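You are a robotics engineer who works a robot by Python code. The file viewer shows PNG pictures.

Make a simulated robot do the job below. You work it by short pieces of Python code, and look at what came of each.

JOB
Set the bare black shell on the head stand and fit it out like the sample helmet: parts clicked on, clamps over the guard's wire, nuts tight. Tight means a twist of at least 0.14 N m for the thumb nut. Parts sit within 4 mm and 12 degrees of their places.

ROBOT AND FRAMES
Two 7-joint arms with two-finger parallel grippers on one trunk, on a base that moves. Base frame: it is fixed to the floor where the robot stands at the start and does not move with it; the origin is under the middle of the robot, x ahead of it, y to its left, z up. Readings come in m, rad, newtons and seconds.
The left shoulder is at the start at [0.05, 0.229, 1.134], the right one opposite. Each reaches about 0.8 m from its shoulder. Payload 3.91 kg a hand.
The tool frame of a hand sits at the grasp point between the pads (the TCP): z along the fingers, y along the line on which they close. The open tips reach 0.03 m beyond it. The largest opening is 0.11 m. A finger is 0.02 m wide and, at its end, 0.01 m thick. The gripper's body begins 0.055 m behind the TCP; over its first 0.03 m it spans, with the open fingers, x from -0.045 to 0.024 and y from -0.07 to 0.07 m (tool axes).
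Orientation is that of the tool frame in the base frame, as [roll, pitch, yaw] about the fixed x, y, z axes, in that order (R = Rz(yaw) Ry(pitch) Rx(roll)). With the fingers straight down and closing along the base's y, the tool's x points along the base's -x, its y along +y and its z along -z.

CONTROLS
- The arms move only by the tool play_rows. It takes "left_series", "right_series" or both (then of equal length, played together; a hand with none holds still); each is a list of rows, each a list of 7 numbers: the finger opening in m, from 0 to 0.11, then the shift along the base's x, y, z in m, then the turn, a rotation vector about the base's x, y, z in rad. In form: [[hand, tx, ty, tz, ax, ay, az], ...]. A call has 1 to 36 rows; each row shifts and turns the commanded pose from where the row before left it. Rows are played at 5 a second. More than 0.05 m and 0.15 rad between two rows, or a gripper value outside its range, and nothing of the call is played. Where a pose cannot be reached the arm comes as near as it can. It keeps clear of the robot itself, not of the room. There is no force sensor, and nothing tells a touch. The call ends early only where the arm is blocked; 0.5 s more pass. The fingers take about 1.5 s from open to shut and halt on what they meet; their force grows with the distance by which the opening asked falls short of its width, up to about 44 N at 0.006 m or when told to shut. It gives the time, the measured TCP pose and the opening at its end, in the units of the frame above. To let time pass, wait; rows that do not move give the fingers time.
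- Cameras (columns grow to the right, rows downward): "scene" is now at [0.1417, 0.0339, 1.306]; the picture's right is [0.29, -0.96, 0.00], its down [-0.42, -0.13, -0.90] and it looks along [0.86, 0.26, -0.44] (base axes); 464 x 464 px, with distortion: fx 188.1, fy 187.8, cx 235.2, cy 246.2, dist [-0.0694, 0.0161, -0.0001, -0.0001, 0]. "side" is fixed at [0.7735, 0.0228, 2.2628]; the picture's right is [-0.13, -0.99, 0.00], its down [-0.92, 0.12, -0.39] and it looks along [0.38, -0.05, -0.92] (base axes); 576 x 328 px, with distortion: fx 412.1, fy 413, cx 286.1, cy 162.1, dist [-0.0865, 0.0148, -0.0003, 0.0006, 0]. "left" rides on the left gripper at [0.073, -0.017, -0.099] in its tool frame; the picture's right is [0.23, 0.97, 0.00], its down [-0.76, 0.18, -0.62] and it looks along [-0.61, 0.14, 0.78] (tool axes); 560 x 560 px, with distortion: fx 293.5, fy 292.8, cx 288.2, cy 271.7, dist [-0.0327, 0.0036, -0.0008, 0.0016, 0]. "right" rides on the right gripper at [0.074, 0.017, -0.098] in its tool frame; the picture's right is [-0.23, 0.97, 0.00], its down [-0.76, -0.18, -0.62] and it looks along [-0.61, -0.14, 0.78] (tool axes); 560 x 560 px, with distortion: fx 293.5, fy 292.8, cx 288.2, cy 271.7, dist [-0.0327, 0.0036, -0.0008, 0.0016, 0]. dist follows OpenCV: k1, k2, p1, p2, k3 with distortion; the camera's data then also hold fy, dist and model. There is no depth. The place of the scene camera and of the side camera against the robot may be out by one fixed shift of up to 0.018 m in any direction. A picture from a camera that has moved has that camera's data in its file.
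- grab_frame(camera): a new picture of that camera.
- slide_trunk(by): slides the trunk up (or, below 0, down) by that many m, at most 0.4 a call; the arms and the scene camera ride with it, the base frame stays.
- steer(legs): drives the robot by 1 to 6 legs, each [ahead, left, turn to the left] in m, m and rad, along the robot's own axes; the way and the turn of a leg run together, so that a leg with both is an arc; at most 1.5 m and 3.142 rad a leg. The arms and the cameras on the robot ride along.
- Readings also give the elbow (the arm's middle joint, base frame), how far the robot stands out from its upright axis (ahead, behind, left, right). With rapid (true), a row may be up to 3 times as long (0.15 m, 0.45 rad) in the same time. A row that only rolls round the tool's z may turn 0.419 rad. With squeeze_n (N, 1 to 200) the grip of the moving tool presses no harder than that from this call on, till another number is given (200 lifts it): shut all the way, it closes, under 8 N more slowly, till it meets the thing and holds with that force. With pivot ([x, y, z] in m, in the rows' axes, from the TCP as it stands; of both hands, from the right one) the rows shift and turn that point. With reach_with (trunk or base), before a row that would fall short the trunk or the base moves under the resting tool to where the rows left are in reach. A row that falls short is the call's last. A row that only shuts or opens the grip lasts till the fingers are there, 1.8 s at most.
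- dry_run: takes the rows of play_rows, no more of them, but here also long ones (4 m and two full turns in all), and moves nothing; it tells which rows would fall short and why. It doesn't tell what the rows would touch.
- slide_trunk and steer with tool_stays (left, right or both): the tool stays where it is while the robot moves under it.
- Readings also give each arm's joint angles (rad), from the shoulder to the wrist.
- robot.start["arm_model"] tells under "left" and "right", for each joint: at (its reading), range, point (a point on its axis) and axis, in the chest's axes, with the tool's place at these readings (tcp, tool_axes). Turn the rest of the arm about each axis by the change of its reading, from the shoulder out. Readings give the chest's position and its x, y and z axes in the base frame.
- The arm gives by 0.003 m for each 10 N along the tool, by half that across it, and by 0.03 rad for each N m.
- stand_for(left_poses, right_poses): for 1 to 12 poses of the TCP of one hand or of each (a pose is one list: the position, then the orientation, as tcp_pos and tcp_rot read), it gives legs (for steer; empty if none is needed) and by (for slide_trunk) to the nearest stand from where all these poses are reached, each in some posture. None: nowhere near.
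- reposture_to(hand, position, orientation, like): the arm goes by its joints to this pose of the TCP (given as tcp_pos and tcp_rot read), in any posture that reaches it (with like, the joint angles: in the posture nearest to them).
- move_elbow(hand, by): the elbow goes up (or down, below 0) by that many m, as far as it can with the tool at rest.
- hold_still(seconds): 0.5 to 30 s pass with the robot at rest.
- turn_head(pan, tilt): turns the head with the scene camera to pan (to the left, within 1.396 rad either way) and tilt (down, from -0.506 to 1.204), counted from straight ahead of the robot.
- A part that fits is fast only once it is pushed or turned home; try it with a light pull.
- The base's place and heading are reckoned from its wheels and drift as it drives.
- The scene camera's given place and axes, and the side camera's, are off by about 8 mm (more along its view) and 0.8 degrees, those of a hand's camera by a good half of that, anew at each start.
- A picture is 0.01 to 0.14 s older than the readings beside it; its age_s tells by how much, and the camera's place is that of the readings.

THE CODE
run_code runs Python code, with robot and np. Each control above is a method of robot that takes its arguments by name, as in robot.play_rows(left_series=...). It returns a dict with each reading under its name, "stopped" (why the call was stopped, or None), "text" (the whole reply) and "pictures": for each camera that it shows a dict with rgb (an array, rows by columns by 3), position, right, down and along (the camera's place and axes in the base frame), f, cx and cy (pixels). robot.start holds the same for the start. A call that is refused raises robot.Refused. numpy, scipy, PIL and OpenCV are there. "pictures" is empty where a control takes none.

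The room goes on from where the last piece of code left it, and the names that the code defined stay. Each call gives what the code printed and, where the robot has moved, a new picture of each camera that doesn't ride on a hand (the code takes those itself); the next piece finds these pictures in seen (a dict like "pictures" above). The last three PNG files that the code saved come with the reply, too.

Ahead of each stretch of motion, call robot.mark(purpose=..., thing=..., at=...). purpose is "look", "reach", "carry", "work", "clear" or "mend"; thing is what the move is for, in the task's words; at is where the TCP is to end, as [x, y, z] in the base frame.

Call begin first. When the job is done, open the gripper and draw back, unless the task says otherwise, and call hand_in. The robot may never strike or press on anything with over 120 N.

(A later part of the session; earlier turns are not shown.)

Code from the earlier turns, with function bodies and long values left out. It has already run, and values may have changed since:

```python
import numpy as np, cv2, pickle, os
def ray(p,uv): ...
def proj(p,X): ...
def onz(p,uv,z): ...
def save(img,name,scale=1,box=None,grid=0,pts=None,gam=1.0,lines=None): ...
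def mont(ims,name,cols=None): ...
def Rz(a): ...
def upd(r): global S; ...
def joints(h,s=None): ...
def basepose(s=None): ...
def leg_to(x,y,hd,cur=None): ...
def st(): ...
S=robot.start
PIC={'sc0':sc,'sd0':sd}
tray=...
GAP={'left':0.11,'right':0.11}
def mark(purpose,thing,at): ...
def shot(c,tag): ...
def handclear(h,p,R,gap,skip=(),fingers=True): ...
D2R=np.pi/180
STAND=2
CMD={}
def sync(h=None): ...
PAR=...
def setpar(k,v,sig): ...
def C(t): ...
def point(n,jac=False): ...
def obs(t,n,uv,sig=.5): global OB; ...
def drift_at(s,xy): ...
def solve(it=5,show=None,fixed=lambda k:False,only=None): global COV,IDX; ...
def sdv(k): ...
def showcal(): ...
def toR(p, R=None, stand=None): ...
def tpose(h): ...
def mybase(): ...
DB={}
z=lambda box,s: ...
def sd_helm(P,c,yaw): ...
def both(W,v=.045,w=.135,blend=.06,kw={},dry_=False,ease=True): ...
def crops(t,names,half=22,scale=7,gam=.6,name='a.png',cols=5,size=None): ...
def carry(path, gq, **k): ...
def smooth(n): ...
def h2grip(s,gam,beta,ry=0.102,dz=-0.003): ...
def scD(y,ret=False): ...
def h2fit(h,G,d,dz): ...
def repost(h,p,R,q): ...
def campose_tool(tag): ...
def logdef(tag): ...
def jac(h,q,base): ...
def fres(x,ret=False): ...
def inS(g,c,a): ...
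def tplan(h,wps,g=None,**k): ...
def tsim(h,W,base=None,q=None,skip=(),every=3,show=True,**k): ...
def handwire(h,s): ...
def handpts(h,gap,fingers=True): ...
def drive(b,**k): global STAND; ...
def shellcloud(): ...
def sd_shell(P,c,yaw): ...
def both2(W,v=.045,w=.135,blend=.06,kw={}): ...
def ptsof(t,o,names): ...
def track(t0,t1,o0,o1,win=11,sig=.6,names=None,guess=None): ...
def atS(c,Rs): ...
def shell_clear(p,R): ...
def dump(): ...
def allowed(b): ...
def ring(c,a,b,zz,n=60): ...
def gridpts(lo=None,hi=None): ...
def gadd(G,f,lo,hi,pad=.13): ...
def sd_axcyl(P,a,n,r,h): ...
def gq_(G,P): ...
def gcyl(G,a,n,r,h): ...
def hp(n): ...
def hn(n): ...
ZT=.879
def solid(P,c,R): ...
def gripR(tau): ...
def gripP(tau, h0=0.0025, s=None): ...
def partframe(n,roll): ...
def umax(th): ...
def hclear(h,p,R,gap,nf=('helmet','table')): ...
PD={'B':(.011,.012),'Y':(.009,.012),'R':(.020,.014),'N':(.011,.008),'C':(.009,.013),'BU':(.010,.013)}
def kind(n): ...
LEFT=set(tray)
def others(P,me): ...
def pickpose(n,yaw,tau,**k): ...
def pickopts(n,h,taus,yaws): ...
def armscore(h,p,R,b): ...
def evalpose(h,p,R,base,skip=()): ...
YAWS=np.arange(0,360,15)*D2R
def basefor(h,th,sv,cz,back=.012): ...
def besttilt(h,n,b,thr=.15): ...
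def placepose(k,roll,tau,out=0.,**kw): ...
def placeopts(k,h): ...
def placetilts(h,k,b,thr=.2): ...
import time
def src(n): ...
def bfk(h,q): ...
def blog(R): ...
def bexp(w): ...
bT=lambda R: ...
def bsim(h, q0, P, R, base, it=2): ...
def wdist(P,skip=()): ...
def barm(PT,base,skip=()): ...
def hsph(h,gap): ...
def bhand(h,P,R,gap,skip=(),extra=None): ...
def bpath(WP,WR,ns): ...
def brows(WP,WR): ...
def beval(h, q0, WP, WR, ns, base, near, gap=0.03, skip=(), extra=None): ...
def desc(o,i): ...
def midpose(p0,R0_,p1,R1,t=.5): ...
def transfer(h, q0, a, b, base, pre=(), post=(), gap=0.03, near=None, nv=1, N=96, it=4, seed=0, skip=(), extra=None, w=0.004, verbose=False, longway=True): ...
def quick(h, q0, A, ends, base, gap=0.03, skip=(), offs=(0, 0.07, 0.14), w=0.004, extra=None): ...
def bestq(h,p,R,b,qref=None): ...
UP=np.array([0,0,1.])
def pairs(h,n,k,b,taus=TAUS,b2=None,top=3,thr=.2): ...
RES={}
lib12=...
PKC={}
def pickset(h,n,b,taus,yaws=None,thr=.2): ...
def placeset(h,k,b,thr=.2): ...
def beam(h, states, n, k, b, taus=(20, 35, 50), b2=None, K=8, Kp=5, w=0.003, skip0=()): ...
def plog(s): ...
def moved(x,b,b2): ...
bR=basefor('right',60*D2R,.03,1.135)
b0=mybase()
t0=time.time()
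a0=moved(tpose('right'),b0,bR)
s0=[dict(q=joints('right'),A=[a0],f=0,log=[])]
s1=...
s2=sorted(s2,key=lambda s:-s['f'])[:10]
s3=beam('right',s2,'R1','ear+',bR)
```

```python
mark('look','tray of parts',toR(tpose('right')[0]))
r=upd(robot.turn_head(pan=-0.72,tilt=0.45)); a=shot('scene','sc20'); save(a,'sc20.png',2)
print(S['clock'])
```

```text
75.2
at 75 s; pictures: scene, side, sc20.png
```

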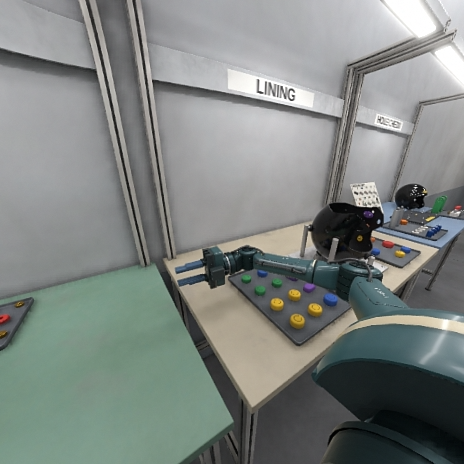

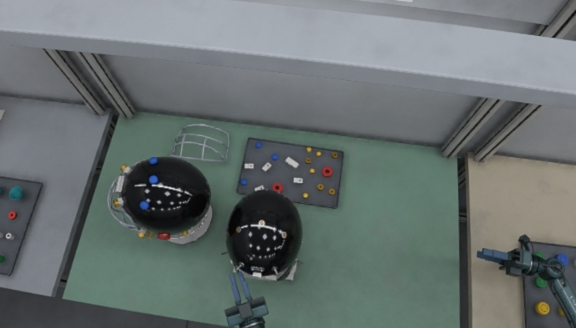

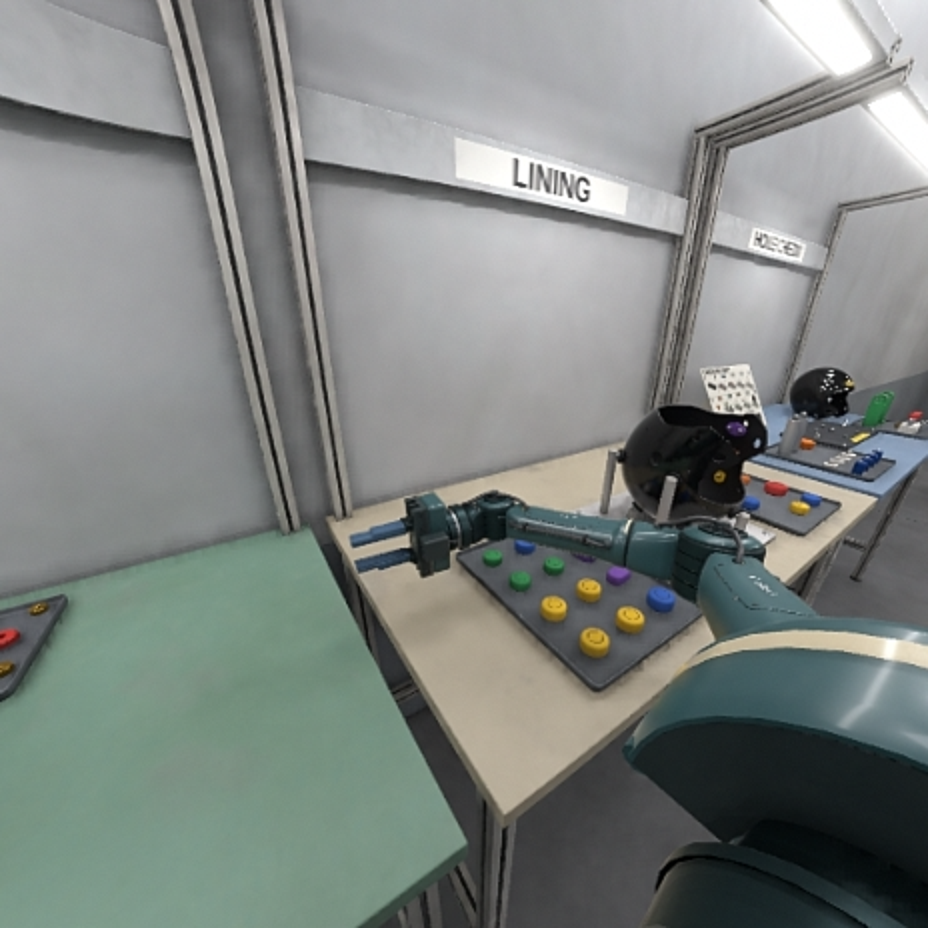

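```python
p=C('sc20')
for uv in[(303,258),(331,263),(345,258),(299,344),(230,277),(375,275)]: print(uv,onz(p,uv,ZT+.01))
o,d=ray(p,(346,232)); print('helmet dir',d, 'dist by size',.12/np.sin(np.arccos(np.dot(d,ray(p,(346,203))[1]))))
Dn=.12/np.sin(np.arccos(np.dot(d,ray(p,(346,203))[1]))); NH=o+d*Dn; print(NH)
pk=pickpose('Y2',45*D2R,50*D2R)
ready=(np.array([1.215,.11,1.01]),pk[1])
rd0=moved(ready,bR,b0); print('ready now',rd0[0],rd0[1][:,2])
W=tplan('right',[(rd0[0],rd0[1],.032)]); sim=tsim('right',W,every=2)
qr=sim[-1][0]
for t in np.linspace(0,1,7):
    bb=b0+(bR-b0)*t; out=[]
    for h,q in(('right',qr),('left',joints('left'))):
        pp,RR,pts,_=bfk(h,q[None]); Rb=Rz(bb[2]); o=bb[[0,1,3]]; P_=Rb@pp[0]+o; R_=Rb@RR[0]; PT=(pts[0][[0,3,4]]@Rb.T+o)
        out+=[P_.round(2),'%.3f'%min(handclear(h,P_,R_,.03).values()),'%.3f'%barm(PT[None,None],bb)[0][0,0]]
    print(*out)
```

```text
(303, 258) [ 1.072  -0.9199  0.889 ]
(331, 263) [ 0.9705 -0.9882  0.889 ]
(345, 258) [ 0.9604 -1.088   0.889 ]
(299, 344) [ 0.7742 -0.545   0.889 ]
(230, 277) [ 1.126  -0.5536  0.889 ]
(375, 275) [ 0.8109 -1.0514  0.889 ]
helmet dir [ 0.4007 -0.8641 -0.3046] dist by size 0.9031225530942499
[ 0.9557 -1.0222  1.0354]
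ready now [ 0.9225 -0.753   1.01  ] [ 0.7608 -0.0894 -0.6428]
r 0 [ 1.03 -0.38  1.02] q [ 1.01  1.15 -1.12  1.47 -0.26  1.   -0.06] m6 1.01 e 0.000 0.00 elb [ 0.72 -0.67  1.07] arm 0.113 self 0.137 table 0.084
r 2 [ 1.01 -0.44  1.02] q [ 1.05  1.35 -1.14  1.58 -0.41  0.95 -0.03] m4 0.93 e 0.000 0.00 elb [ 0.67 -0.7   1.1 ] arm 0.138 self 0.146 table 0.094
r 4 [ 0.99 -0.49  1.02] q [ 1.08  1.52 -1.15  1.67 -0.59  0.91  0.01] m4 0.85 e 0.000 0.00 elb [ 0.63 -0.71  1.13] arm 0.138 self 0.150 table 0.099
r 6 [ 0.98 -0.55  1.02] q [ 1.08  1.67 -1.15  1.74 -0.76  0.86  0.02] m4 0.77 e 0.000 0.00 elb [ 0.59 -0.72  1.15] arm 0.138 self 0.151 table 0.096
r 8 [ 0.96 -0.61  1.01] q [ 1.06  1.81 -1.15  1.8  -0.94  0.78  0.03] m4 0.71 e 0.000 0.00 elb [ 0.55 -0.72  1.17] arm 0.138 self 0.149 table 0.095
r 10 [ 0.95 -0.67  1.01] q [ 1.02  1.93 -1.17  1.84 -1.11  0.66  0.03] m2 0.63 e 0.000 0.00 elb [ 0.52 -0.72  1.19] arm 0.138 self 0.146 table 0.097
r 12 [ 0.93 -0.72  1.01] q [ 0.95  2.04 -1.2   1.87 -1.33  0.48  0.1 ] m2 0.53 e 0.000 0.00 elb [ 0.5  -0.71  1.21] arm 0.138 self 0.141 table 0.101
r 14 [ 0.92 -0.75  1.01] q [ 0.89  2.08 -1.22  1.87 -1.5   0.37  0.2 ] m2 0.49 e 0.000 0.00 elb [ 0.49 -0.71  1.22] arm 0.138 self 0.139 table 0.104
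right 15 rows margin 0.49 (j2) err 0.000 0.00 clear 0.113 self 0.137 hand 0.084 table row 0 q [ 0.89  2.08 -1.22  1.87 -1.5   0.37  0.2 ]
[ 0.92 -0.75  1.01] 0.104 0.138 [0.84 0.37 1.09] 0.007 0.138
[ 1.01 -0.63  1.01] 0.104 0.138 [0.76 0.47 1.09] 0.119 0.138
[ 1.08 -0.5   1.01] 0.104 0.138 [0.67 0.56 1.09] 0.155 0.138
[ 1.13 -0.35  1.01] 0.104 0.138 [0.57 0.63 1.09] 0.155 0.138
[ 1.18 -0.2   1.01] 0.104 0.138 [0.47 0.68 1.09] 0.155 0.138
[ 1.2  -0.05  1.01] 0.104 0.138 [0.38 0.72 1.09] 0.155 0.138
[1.22 0.11 1.01] 0.104 0.138 [0.28 0.75 1.09] 0.155 0.138
at 75 s; pictures: none, as the robot has not moved
```

```python
t0=time.time()
for k in('snF-','ear-','bS-','snB-'):
    o=placeopts(k,'right'); d={}
    for t,r,p,R,c in o: d.setdefault(t,[]).append(round(np.degrees(r)))
    print(k,d)
st0=[s3[0]]
for n,k,taus in[('Y3','snF-',(20,35,50,63)),('R2','ear-',(63,-50)),('N4','bS-',(20,35,50))]:
    for th in(0,30,60):
        for su,sv in[(.42,.5),(.42,.7),(.55,.65),(.55,.8)]:
            o=Rz(th*D2R)@[.05,-.229,0]; b2=np.array([su-o[0],sv-o[1],th*D2R,1.135])
            if b2[0]>umax(th*D2R)-.01: continue
            r=beam('right',[dict(st0[0],f=0,log=[])],n,k,bR,taus=taus,b2=b2,K=1,Kp=4)
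            print(n,k,th,su,sv,b2.round(2),('%.2f'%r[0]['f'],r[0]['log'][0][2:5],r[0]['log'][0][6]) if r else None)
print(time.time()-t0)
```

```text
snF- {0: [0, 15, 30, 45, 120, 135, 240, 255, 270, 285, 300, 315, 330, 345], 20: [75, 90, 105, 120, 135, 150, 165, 180, 195, 225, 285], 35: [90, 105, 120, 135, 150, 165, 180], 50: [90, 105, 120, 135, 150, 165, 180], 63: [90, 105, 120, 135, 150, 165, 180], -20: [0, 15, 255, 270, 285, 300, 315, 330, 345], -35: [0, 270, 285, 300, 315, 330, 345], -50: [0, 270, 285, 300, 315, 330, 345], -65: [0, 270, 285, 300, 315, 330, 345], -80: [270, 285, 300, 315]}
ear- {50: [75], 63: [75, 90, 105], -35: [255, 270], -50: [255, 270, 285, 300], -65: [255, 270, 285, 300, 315], -80: [285, 300, 315]}
bS- {0: [0, 15, 30, 45, 150, 165, 180, 195, 210, 225, 240, 255, 270, 285, 300, 315, 330, 345], 20: [0, 15, 30, 45, 60, 75, 90, 105, 120, 135, 150, 165, 180, 195, 210, 300, 315, 330, 345], 35: [45, 60, 75, 90, 105, 120, 135, 150, 165, 180], 50: [60, 75, 90, 105, 120, 135, 150, 165, 180], 63: [60, 75, 90, 105, 120, 135, 150, 165, 180], -20: [0, 15, 30, 150, 165, 180, 195, 210, 225, 240, 255, 270, 285, 300, 315, 330, 345], -35: [0, 225, 240, 255, 270, 285, 300, 315, 330, 345], -50: [0, 240, 255, 270, 285, 300, 315, 330, 345], -65: [0, 240, 255, 270, 285, 300, 315, 330, 345], -80: [240, 255, 270, 285, 300]}
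snB- {50: [240, 255, 270], 63: [240, 255, 270], -35: [75], -50: [60, 75, 90], -65: [60, 75, 90], -80: [60, 75, 285]}
Y3 snF- 0 0.42 0.5 [0.37 0.73 0.   1.14] ('-0.81', (50, 30, 105), 'm 0.36 arm 3.12 self 7.35 body 1.96 fing 1.06 err 1.22 rows 34 q [ 0.91  0.95 -1.27  2.09 -0.32 -1.46  2.89]')
Y3 snF- 0 0.42 0.7 [0.37 0.93 0.   1.14] ('-0.62', (50, 15, 165), 'm 0.51 arm 2.81 self 8.05 body 0.60 fing 1.42 err 1.49 rows 22 q [ 0.99  1.03 -0.84  1.69 -2.69  1.65 -1.47]')
Y3 snF- 0 0.55 0.65 [0.5  0.88 0.   1.14] ('-8.16', (50, 30, 165), 'm 0.15 arm -0.70 self 8.76 body -7.03 fing -6.08 err 1.44 rows 21 q [ 0.92  1.33 -0.93  2.26 -2.53  1.82 -1.13]')
Y3 snF- 0 0.55 0.8 [0.5  1.03 0.   1.14] ('-5.41', (50, 15, 135), 'm 0.02 arm 1.74 self 8.92 body -3.21 fing -4.28 err 0.93 rows 20 q [ 1.15  1.87 -1.45  2.07 -2.8   0.73 -0.72]')
Y3 snF- 30 0.42 0.5 [0.26 0.67 0.52 1.14] ('-10.15', (50, 15, 105), 'm 0.00 arm 0.42 self 8.23 body -9.04 fing -8.17 err -5.80 rows 16 q [ 2.08  1.13 -2.57  2.03 -2.85  1.66  0.32]')
Y3 snF- 30 0.42 0.7 [0.26 0.87 0.52 1.14] ('-1.89', (50, 30, 135), 'm 0.44 arm 2.48 self 8.54 body -0.34 fing -0.77 err 1.49 rows 16 q [ 0.09  2.08 -0.81  1.89 -2.73  0.84 -0.04]')
Y3 snF- 30 0.55 0.65 [0.39 0.82 0.52 1.14] ('-5.59', (50, 30, 165), 'm 0.59 arm -0.73 self 7.81 body -4.47 fing -0.95 err 1.49 rows 18 q [ 0.07  2.31 -0.69  2.26 -2.16  1.13 -0.48]')
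Y3 snF- 30 0.55 0.8 [0.39 0.97 0.52 1.14] ('-12.65', (50, 15, 90), 'm 0.00 arm -2.46 self 6.51 body -11.54 fing -2.80 err -11.20 rows 15 q [-1.15  2.42 -0.8   2.04 -2.86  1.77  2.02]')
Y3 snF- 60 0.42 0.5 [0.2  0.57 1.05 1.14] ('-2.95', (50, 15, 90), 'm 0.01 arm 1.48 self 8.13 body -1.84 fing -0.77 err 1.44 rows 15 q [-0.66  2.19 -0.66  2.04 -2.86  1.67  1.35]')
Y3 snF- 60 0.42 0.7 [0.2  0.77 1.05 1.14] ('-0.66', (35, 30, 135), 'm 0.60 arm 2.52 self 8.29 body 0.45 fing 0.67 err 1.49 rows 16 q [ 0.39  2.18 -1.45  1.87 -2.67  1.14  0.21]')
Y3 snF- 60 0.55 0.65 [0.33 0.72 1.05 1.14] ('-4.95', (50, 15, 90), 'm 0.00 arm -0.87 self 7.44 body -3.84 fing -0.79 err -0.56 rows 15 q [-1.14  2.22 -0.93  2.31 -2.82  1.91  2.15]')
Y3 snF- 60 0.55 0.8 [0.33 0.87 1.05 1.14] ('-1.49', (35, 15, 90), 'm 0.01 arm 0.89 self 7.91 body 0.82 fing -0.37 err 1.42 rows 17 q [-1.14  1.99 -1.17  2.   -2.86  1.63  2.28]')
R2 ear- 0 0.42 0.5 [0.37 0.73 0.   1.14] ('-3.10', (-50, 270, 300), 'm 0.00 arm 1.55 self 6.16 body -1.24 fing -2.03 err 1.13 rows 15 q [ 1.61  0.57 -1.78  1.64 -2.79  1.8   2.92]')
R2 ear- 0 0.42 0.7 [0.37 0.93 0.   1.14] ('-1.00', (-50, 240, 270), 'm 0.07 arm 3.08 self 6.72 body 0.21 fing 1.31 err 0.87 rows 15 q [-1.09  2.44  0.35  1.65  0.09 -1.4   0.79]')
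R2 ear- 0 0.55 0.65 [0.5  0.88 0.   1.14] ('-3.25', (-50, 225, 270), 'm 0.02 arm 1.44 self 6.49 body -1.94 fing -2.17 err 1.37 rows 15 q [-0.9   2.48  0.13  2.19  0.13 -1.8   0.94]')
R2 ear- 0 0.55 0.8 [0.5  1.03 0.   1.14] ('-3.23', (-50, 225, 255), 'm 0.01 arm 1.42 self 6.55 body -1.32 fing -2.16 err 1.40 rows 15 q [-0.98  2.52 -0.31  1.85 -0.03 -1.69  1.56]')
R2 ear- 30 0.42 0.5 [0.26 0.67 0.52 1.14] ('-8.53', (-50, 225, 285), 'm 0.03 arm 0.04 self 6.48 body -6.29 fing -7.46 err -1.23 rows 15 q [-0.93  2.47  0.22  1.7   0.71 -1.54  0.55]')
R2 ear- 30 0.42 0.7 [0.26 0.87 0.52 1.14] ('-0.87', (-50, 225, 270), 'm 0.21 arm 2.89 self 6.79 body 0.21 fing 1.33 err 0.23 rows 15 q [-0.87  2.45 -0.45  1.65  0.4  -1.29  1.24]')
R2 ear- 30 0.55 0.65 [0.39 0.82 0.52 1.14] ('-6.56', (-50, 225, 285), 'm 0.16 arm -1.74 self 6.84 body -5.49 fing 0.40 err 0.33 rows 15 q [-0.48  2.46 -0.52  2.24  0.45 -1.48  0.98]')
R2 ear- 30 0.55 0.8 [0.39 0.97 0.52 1.14] ('-7.26', (-50, 255, 300), 'm 0.07 arm -0.99 self 8.10 body -6.19 fing -3.37 err -4.33 rows 15 q [ 0.84  2.1  -1.25  1.97 -2.75  1.13  2.98]')
R2 ear- 60 0.42 0.5 [0.2  0.57 1.05 1.14] ('-2.00', (-50, 225, 270), 'm 0.09 arm 1.57 self 6.63 body -0.47 fing -0.93 err -0.91 rows 16 q [-0.89  2.49 -0.54  1.68  0.93 -1.37  1.15]')
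R2 ear- 60 0.42 0.7 [0.2  0.77 1.05 1.14] ('-2.36', (-50, 225, 255), 'm 0.08 arm 0.83 self 6.70 body -1.28 fing -1.20 err 1.40 rows 16 q [-1.11  2.25 -0.91  1.55  0.7  -1.29  1.8 ]')
R2 ear- 60 0.55 0.65 [0.33 0.72 1.05 1.14] ('-11.48', (-50, 225, 300), 'm 0.02 arm -3.64 self 6.80 body -10.41 fing -2.97 err -6.67 rows 15 q [-0.28  2.55 -1.13  2.21  0.7  -1.07  0.92]')
R2 ear- 60 0.55 0.8 [0.33 0.87 1.05 1.14] ('-4.26', (-50, 225, 285), 'm 0.04 arm -0.93 self 6.75 body -3.19 fing -2.94 err -0.03 rows 15 q [-0.22  2.29 -1.63  2.    0.14 -1.15  1.5 ]')
N4 bS- 0 0.42 0.5 [0.37 0.73 0.   1.14] ('-1.04', (20, 270, 75), 'm 0.07 arm 1.85 self 4.60 body 3.31 fing 0.70 err 1.08 rows 27 q [ 0.63  0.45 -0.79  1.85 -0.96 -1.66  2.98]')
N4 bS- 0 0.42 0.7 [0.37 0.93 0.   1.14] ('-1.03', (20, 300, 135), 'm 0.09 arm 1.39 self 6.46 body 2.23 fing 2.54 err 1.49 rows 26 q [-0.8   2.49  0.21  1.86 -2.55  1.33  0.05]')
N4 bS- 0 0.55 0.65 [0.5  0.88 0.   1.14] ('-10.01', (20, 315, 30), 'm 0.00 arm -2.78 self 6.50 body -8.92 fing -1.55 err -8.02 rows 16 q [-0.92  2.55  0.06  2.18 -2.79  2.01  2.19]')
N4 bS- 0 0.55 0.8 [0.5  1.03 0.   1.14] ('-2.33', (20, 315, 0), 'm 0.00 arm 0.53 self 6.62 body -1.24 fing 0.12 err -0.19 rows 15 q [-1.03  2.56 -0.19  1.88 -2.66  1.9   2.96]')
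N4 bS- 30 0.42 0.5 [0.26 0.67 0.52 1.14] ('-7.54', (20, 315, 15), 'm 0.00 arm -0.89 self 6.51 body -6.45 fing -1.38 err -5.77 rows 14 q [-1.12  2.57  0.18  1.61 -2.35  2.01  2.27]')
N4 bS- 30 0.42 0.7 [0.26 0.87 0.52 1.14] ('-1.53', (20, 300, 120), 'm 0.01 arm 0.34 self 7.29 body -0.16 fing 2.53 err -0.41 rows 28 q [ 0.54  1.73 -0.89  1.88  0.15 -1.53  3.  ]')
N4 bS- 30 0.55 0.65 [0.39 0.82 0.52 1.14] ('-10.04', (20, 315, 0), 'm 0.00 arm -2.97 self 6.53 body -8.95 fing 0.01 err -4.43 rows 14 q [-0.91  2.52 -0.3   2.02 -2.18  1.97  2.97]')
N4 bS- 30 0.55 0.8 [0.39 0.97 0.52 1.14] ('-11.93', (20, 315, 345), 'm 0.00 arm -3.39 self 8.53 body -10.84 fing -2.44 err -1.46 rows 14 q [-0.46  2.01 -0.67  1.84 -2.77  1.99  3.  ]')
N4 bS- 60 0.42 0.5 [0.2  0.57 1.05 1.14] ('-1.09', (20, 315, 15), 'm 0.08 arm 1.38 self 7.35 body -0.01 fing 1.84 err 1.50 rows 14 q [-1.02  2.34 -0.29  1.56 -2.04  1.92  2.43]')
N4 bS- 60 0.42 0.7 [0.2  0.77 1.05 1.14] ('-0.08', (20, 315, 45), 'm 1.00 arm 2.11 self 8.09 body 1.34 fing 1.03 err 1.49 rows 14 q [-0.55  2.13 -1.    1.73 -2.49  1.58  2.16]')
N4 bS- 60 0.55 0.65 [0.33 0.72 1.05 1.14] ('-11.62', (20, 270, 345), 'm 0.00 arm -1.01 self 6.52 body -10.54 fing -2.74 err -8.46 rows 14 q [-0.23  2.11 -0.96  1.95 -2.26  2.01  2.99]')
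N4 bS- 60 0.55 0.8 [0.33 0.87 1.05 1.14] ('-1.27', (20, 285, 105), 'm 0.07 arm 2.96 self 7.42 body -0.16 fing -0.17 err 0.48 rows 20 q [-1.11  2.32 -1.37  2.15 -2.84  1.15  2.21]')
22.27328133583069
at 75 s; pictures: none, as the robot has not moved
```

```python
lib13=r'''
def arcpts(b0,b1,n=12):
    t=b1[2]-b0[2]; leg=leg_to(b1[0],b1[1],b1[2],cur=np.array(b0[:3])); out=[]
    for s in np.linspace(0,1,n):
        a=t*s; k=s if abs(t)<1e-6 else 2*np.sin(a/2)/t; d=Rz(b0[2]+a/2)[:2,:2]@np.array(leg[:2])*k; out.append(np.r_[b0[:2]+d,b0[2]+a,b0[3] if len(b0)>3 else 1.135])
    return out
def drivecheck(bs,qs=None,gaps=None):
    qs=qs or {h:joints(h) for h in('left','right')}; pts=[]; b=mybase() if len(bs[0])==3 or True else None
    for x in bs: x=np.r_[x[:3],b[3]]; pts+=arcpts(b,x); b=x
    lg=min(np.linalg.norm(p[:2]+Rz(p[2])[:2,:2]@[.17,s*.16]-np.array(L)) for p in pts for s in(1,-1) for L in[(.785,-.29),(.77,.92)])
    s='wheel-leg %.3f  edge %.3f'%(lg,min(umax(p[2])-p[0] for p in pts))
    for h,q in qs.items():
        pp,RR,pt,_=bfk(h,q[None]); hc=[];ac=[]
        for bb in pts:
            Rb=Rz(bb[2]); o=bb[[0,1,3]]; c=handclear(h,Rb@pp[0]+o,Rb@RR[0],GAP[h]); k=min(c,key=c.get); hc.append((c[k],k)); ac.append(barm((pt[0][[0,3,4]]@Rb.T+o)[None,None],bb)[0][0,0])
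        s+=' | %s hand %.3f %s arm %.3f end %s'%(h,*min(hc),min(ac),(Rb@pp[0]+o).round(2))
    print(s)
def drive(*bs,**k):
    global STAND
    b0=basepose(); c=b0; legs=[]
    for b in bs:
        P,Q=toR(np.array([b[0],b[1],0]),Rz(b[2])); n=np.array([P[0],P[1],np.arctan2(Q[1,0],Q[0,0])]); legs.append(leg_to(*n,cur=c)); c=n
    r=upd(robot.steer(legs=legs,**k)); b1_=basepose(); Qr=Rz(b1_[2]-b0[2])
    for h in CMD:
        if k.get('tool_stays') in(h,'both'): continue
        p,R=CMD[h]; CMD[h]=(Qr@(p-np.r_[b0[:2],0])+np.r_[b1_[:2],0],Qr@R)
    if r.get('stopped'): sync()
    old=STAND; STAND+=1; DB[STAND]=b1_[:2].copy(); d0=drift_at(old,DB[STAND]) if ('dr',old) in PAR else np.zeros(3)
    setpar(('dr',STAND),d0,[.010,.010,.015]); print('legs',np.round(legs,3),'base',mybase(),'stand',STAND,'t',S['clock']); return r
'''
open('lib13.py','w').write(lib13); exec(lib13)
ready=(np.array([1.185,.125,1.015]),pk[1]); rd0=moved(ready,bR,b0); print(rd0[0])
pl,Rl=tpose('left')
W={'right':tplan('right',[(rd0[0],rd0[1],.032)]),'left':tplan('left',[(pl-Rl[:,2]*.09,Rl,.03)])}
qs={h:tsim(h,W[h],every=0)[-1][0] for h in W}
for mid in([.45,-.03,.40],[.46,-.04,.35],[.46,-.06,.2]): drivecheck([mid,bR],qs)
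drivecheck([bR],qs)
```

```text
[ 0.9157 -0.7202  1.015 ]
right 15 rows margin 0.45 (j2) err 0.000 0.00 clear 0.113 self 0.137 hand 0.085 table row 0 q [ 0.91  2.11 -1.2   2.   -1.71  0.4   0.45]
left 3 rows margin 0.05 (j4) err 0.000 0.00 clear 0.138 self 0.079 hand 0.027 helmet row 0 q [-0.24  0.38  0.89  2.47  0.66 -0.9   0.07]
wheel-leg 0.118  edge 0.012 | right hand 0.100 helmet arm 0.138 end [1.19 0.12 1.01] | left hand 0.066 helmet arm 0.138 end [0.26 0.66 1.08]
wheel-leg 0.117  edge 0.011 | right hand 0.100 helmet arm 0.138 end [1.19 0.12 1.01] | left hand 0.066 helmet arm 0.138 end [0.26 0.66 1.08]
wheel-leg 0.124  edge 0.009 | right hand 0.100 helmet arm 0.138 end [1.19 0.12 1.01] | left hand 0.066 helmet arm 0.138 end [0.26 0.66 1.08]
wheel-leg 0.092  edge -0.004 | right hand 0.100 helmet arm 0.138 end [1.19 0.12 1.01] | left hand 0.066 helmet arm 0.138 end [0.26 0.66 1.08]
at 75 s; pictures: none, as the robot has not moved
```

```python
W['left']=tplan('left',[(pl+[-.055,.02,0],Rl,.03)])
qs={h:tsim(h,W[h],every=0)[-1][0] for h in W}
mid=[.445,-.05,.22]; drivecheck([mid,bR],qs)
mark('reach','yellow snap cap',toR(rd0[0]))
both2(W)
mark('reach','yellow snap cap',toR(ready[0]))
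drive(mid,bR); st()
shot('scene','sc21'); shot('right','r16'); shot('side','sd14')
mont([save(PIC['sc21'],None,2),save(PIC['r16'],None,1.66)],'m1.png')
```

```text
right 15 rows margin 0.45 (j2) err 0.000 0.00 clear 0.113 self 0.137 hand 0.085 table row 0 q [ 0.91  2.11 -1.2   2.   -1.71  0.4   0.45]
left 2 rows margin 0.28 (j4) err 0.000 0.00 clear 0.138 self 0.093 hand 0.039 helmet row 0 q [-0.17  0.51  0.87  2.23  0.73 -0.83  0.01]
wheel-leg 0.126  edge 0.011 | right hand 0.100 helmet arm 0.138 end [1.19 0.12 1.01] | left hand 0.063 helmet arm 0.138 end [0.23 0.71 1.08]
right at [ 0.9123 -0.7235  1.0168] meas-cmd mm [ 1.4 -1.5  1.8] deg [-0.3  -0.44 -0.07] gap 0.0312 q [ 0.88  2.11 -1.18  1.99 -1.71  0.39  0.45] elb [ 0.48 -0.7   1.23] cz 1.1346
left at [0.7904 0.3926 1.088 ] meas-cmd mm [ 1.5 -1.2  3.4] deg [ 0.52  0.05 -0.08] gap 0.0306 q [-0.15  0.52  0.86  2.24  0.72 -0.84  0.01] elb [0.44 0.21 0.88] cz 1.1346
legs [[0.002 0.147 0.075]
 [0.135 0.094 0.827]] base [0.503  0.1047 1.0119 1.132 ] stand 4 t 83.0
t 83.0 base(u,v,h) [0.5039 0.1058] 1.005 chest z 1.132 out [0.436, 0.295, 0.572, 0.634]
left T [0.2651 0.7297 1.0884] z [0.2491 0.9685 0.0043] x [ 0.0168  0.0001 -0.9999] gap 0.0306 q [-0.155  0.524  0.864  2.236  0.719 -0.838  0.014] elb [0.1796 0.3374 0.8713]
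right T [1.1935 0.1    1.0158] z [ 0.5698  0.52   -0.6364] x [0.4669 0.4324 0.7714] gap 0.0312 q [ 0.885  2.11  -1.182  1.993 -1.709  0.393  0.447] elb [ 0.8985 -0.2129  1.2306]
at 83 s; pictures: scene, side, m1.png
```

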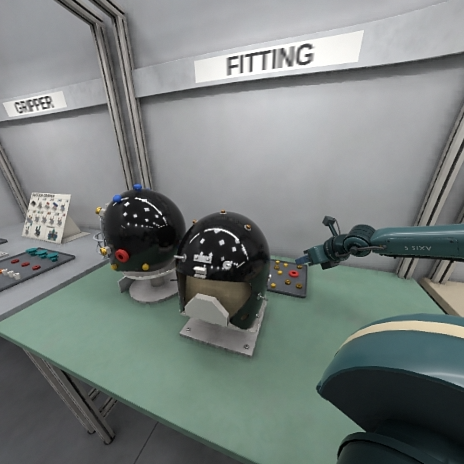

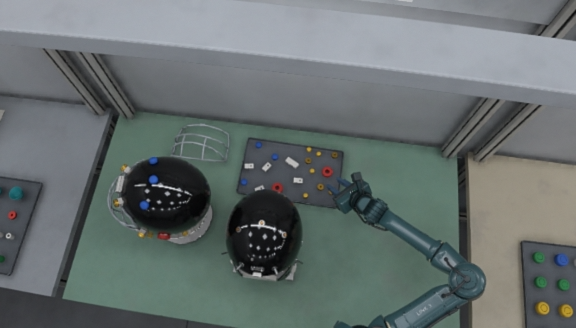

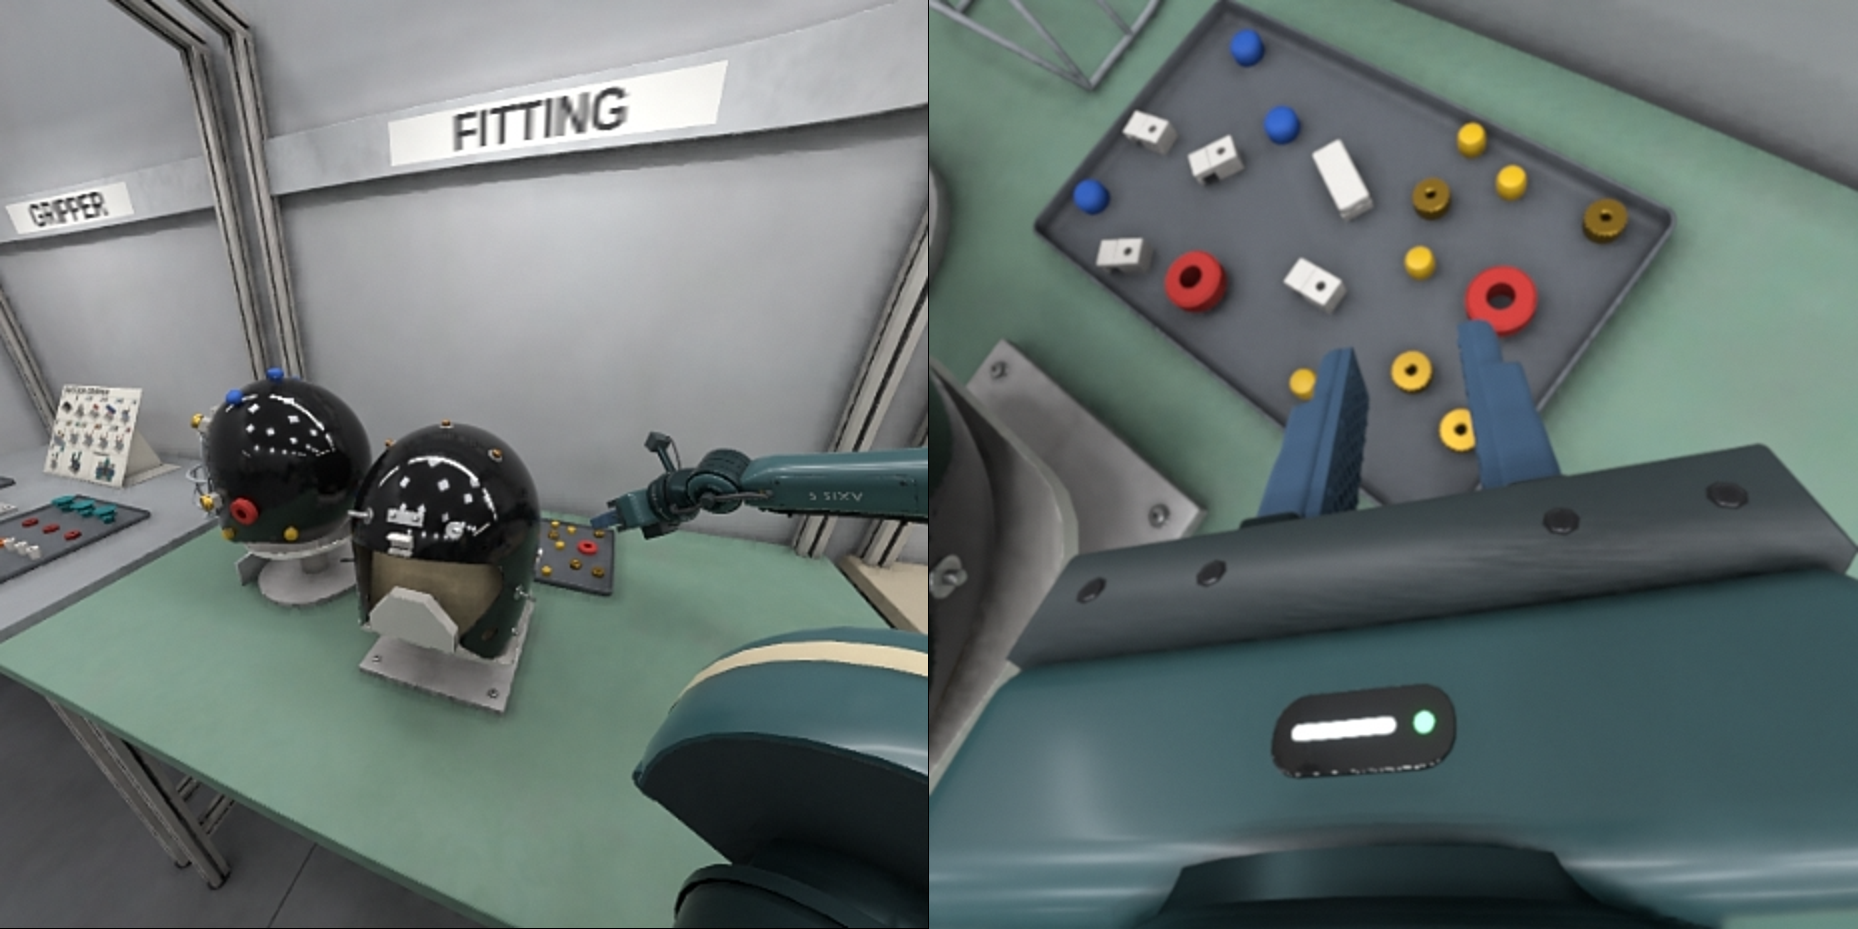

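```python
p=C('r16'); names=sorted(LEFT)
save(p,'a1.png',3.6,(50,10,460,290),grid=20,pts=[proj(p,PAR['p',n]) for n in names])
q=C('sc21')
save(q,'a2.png',6,(90,170,320,365),grid=20,gam=.7,pts=[proj(q,PAR['p',n]) for n in names]+ptsof('sc21','H',['v0','vS+','vS-','bT+','bT-','bTt+','bTt-','bS+','bSt+','snF+','hook','bump']))
print(tray); print([k for k in PAR if k[0]=='p'])
```

```text
{'B1': ((258.2, 144.5), 'blue', 0.0115), 'B2': ((274.4, 156.5), 'blue', 0.0115), 'B3': ((243.6, 181.6), 'blue', 0.0115), 'R1': ((277, 187.8), 'red', 0.02), 'R2': ((327, 171.3), 'red', 0.02), 'Y1': ((308.7, 149), 'yellow', 0.009), 'Y2': ((318.3, 153.5), 'yellow', 0.009), 'Y3': ((311.9, 170.3), 'yellow', 0.009), 'Y4': ((305.2, 195), 'yellow', 0.009), 'N1': ((334.3, 154.5), 'yellow', 0.011), 'N2': ((308, 160.2), 'yellow', 0.011), 'N3': ((320.1, 186.4), 'yellow', 0.011), 'N4': ((331.6, 191.2), 'yellow', 0.011), 'C1': ((248.7, 165.8), 'white', 0.015), 'C2': ((266.2, 166.4), 'white', 0.015), 'C3': ((259.2, 188.8), 'white', 0.015), 'C4': ((297.8, 179.9), 'white', 0.015), 'BU': ((291.7, 162), 'white', 0.02)}
[('p', 'B1'), ('p', 'B2'), ('p', 'R1'), ('p', 'R2'), ('p', 'Y1'), ('p', 'Y2'), ('p', 'Y3'), ('p', 'Y4'), ('p', 'N1'), ('p', 'N2'), ('p', 'N3'), ('p', 'N4'), ('p', 'C1'), ('p', 'C2'), ('p', 'C4'), ('p', 'BU'), ('p', 'baseFR'), ('p', 'baseBR'), ('p', 'baseFL'), ('p', 'screwFR'), ('p', 'restFL'), ('p', 'restFR'), ('p', 'restBR'), ('p', 'restBL'), ('p', 'mB0'), ('p', 'mBL'), ('p', 'mR'), ('p', 'mYB'), ('p', 'mYF'), ('p', 'mNS'), ('p', 'mNT'), ('p', 'B3'), ('p', 'C3'), ('p', 'screwFL'), ('p', 'screwBR')]
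at 83 s; pictures: a1.png, a2.png
```

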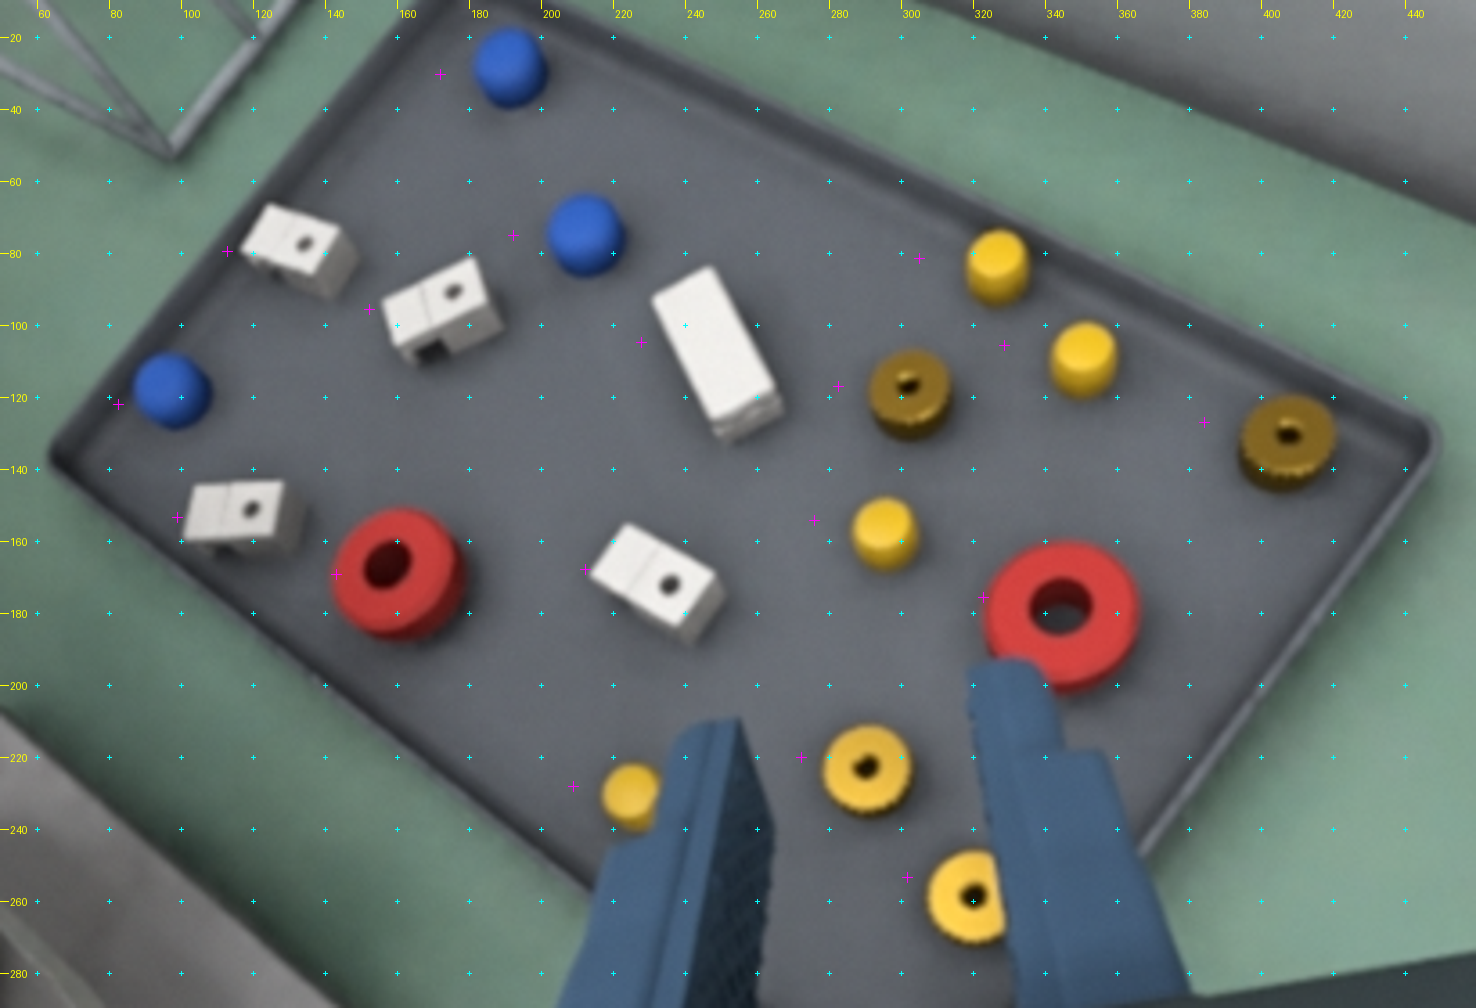

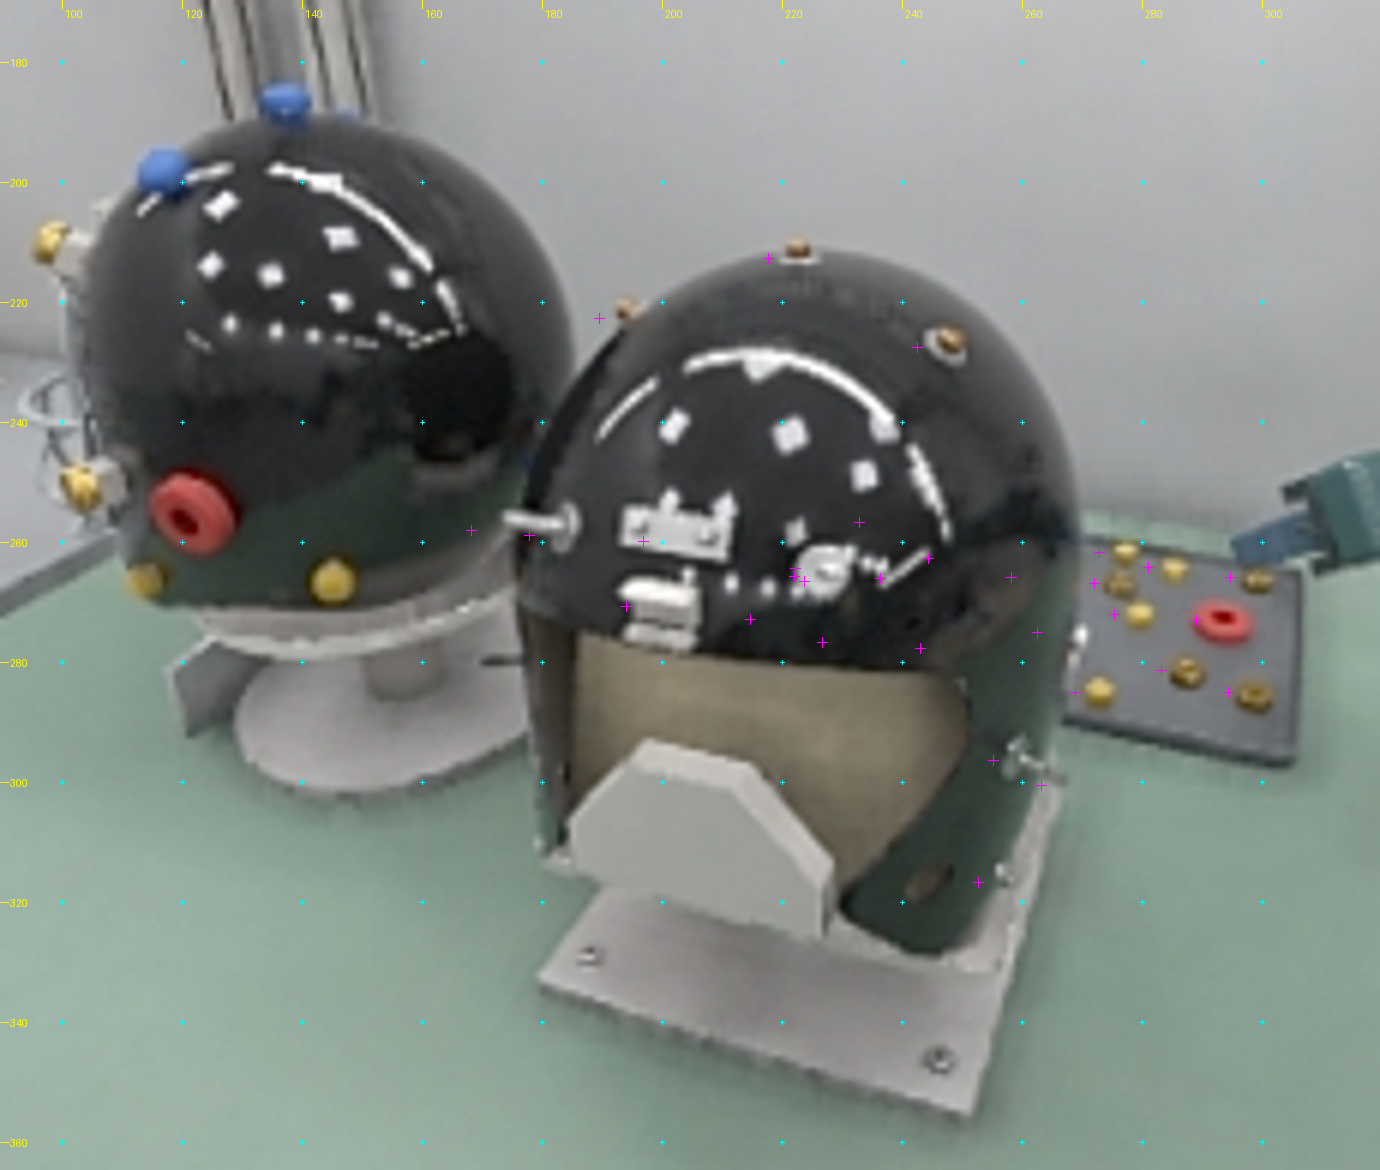

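```python
f=z((50,10),3.6)
for n,xy in dict(B1=(510,68),B2=(586,235),B3=(172,390),Y1=(998,268),Y2=(1084,360),Y3=(885,534),N1=(1287,443),N2=(910,394),N3=(868,770),R1=(398,574),R2=(1061,617),C1=(298,250),C2=(442,312),C3=(243,518),C4=(656,583),BU=(717,353)).items(): obs('r16',n,f(*xy),.7)
f=z((90,170),6)
for n,xy in {'Y1':(1126,552),'Y2':(1174,569),'Y3':(1139,614),'Y4':(1100,692),'N1':(1258,581),'N2':(1121,584),'N3':(1186,673),'N4':(1254,696),'R2':(1223,622),'screwFR':(939,1061),'screwFL':(590,957),'H:vS+':(946,344),'H:v0t':(798,247),'H:bT-':(567,526),'H:bTt-':(505,518),'H:snF+':(1003,875),'H:bS+':(1016,757)}.items(): obs('sc21',n,f(*xy),.6)
solve(6,show=('r16','sc21')); print(PAR['dr',4],sdv(('dr',4)),mybase()); showcal()
p=C('r16')
save(p,'a1.png',6,(0,190,190,400),grid=20,gam=.7,pts=[proj(p,point(n)) for n in('screwBR','H:snB+','H:snBt+','baseBR')])
for n in sorted(LEFT): print(n,PAR['p',n].round(4),(sdv(('p',n))*1e3).round(1))
```

```text
r16 16 rms 0.63 worst C4 [-0.4 -1.1] | nuis [-0.5 -0.1 -0.3] [ 0.01 -0.08  0.01]
sc21 17 rms 0.29 worst H:bT- [-0.6  0. ] | nuis [ 0.4 -0.   0.1] [0.03 0.03 0.01]
[-0.0046 -0.0022  0.0322] [0.0014 0.0021 0.0029] [0.5001 0.1025 1.0372 1.132 ]
side [-6.6  2.5 -7.5] [-0.07  0.01  0.03] sd [3.  3.5 2.3] [0.15 0.13 0.13]
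scene [-8.2 -0.2 -8.7] [ 0.75 -0.58  0.04] sd [1.2 1.3 1.1] [0.11 0.11 0.1 ]
left [-2.2 -1.7 -0.7] [-0.33 -0.45  0.26] sd [0.4 0.5 0.7] [0.11 0.12 0.1 ]
right [-0.3  5.9 -7.9] [-0.42 -0.1  -0.02] sd [0.5 0.6 0.7] [0.14 0.12 0.12]
B1 [1.36   0.4139 0.8895] [1.8 1.5 1.4]
B2 [1.3205 0.347  0.89  ] [1.6 1.4 1.3]
B3 [1.2107 0.4429 0.8902] [1.5 1.9 1.5]
BU [1.3062 0.2824 0.8927] [1.5 1.2 1.3]
C1 [1.2716 0.4337 0.8931] [1.6 1.5 1.5]
C2 [1.2768 0.371  0.893 ] [1.5 1.4 1.3]
C3 [1.19   0.3831 0.893 ] [1.4 1.7 1.5]
C4 [1.24   0.2522 0.8941] [1.3 1.1 1.1]
N1 [1.3576 0.1321 0.8888] [1.7 1.3 1.4]
N2 [1.3218 0.2253 0.8897] [1.6 1.2 1.5]
N3 [1.2278 0.1712 0.8892] [1.3 1.1 1.2]
N4 [1.2157 0.1296 0.8891] [1.5 1.1 1.3]
R1 [1.2019 0.3216 0.8935] [1.4 1.3 1.2]
R2 [1.2862 0.1529 0.8933] [1.5 1.2 1.3]
Y1 [1.3668 0.2274 0.8893] [1.7 1.3 1.3]
Y2 [1.3531 0.1903 0.8898] [1.6 1.3 1.3]
Y3 [1.2842 0.2069 0.8898] [1.5 1.2 1.4]
Y4 [1.1888 0.2196 0.89  ] [1.3 1.1 1.2]
at 83 s; pictures: a1.png
```

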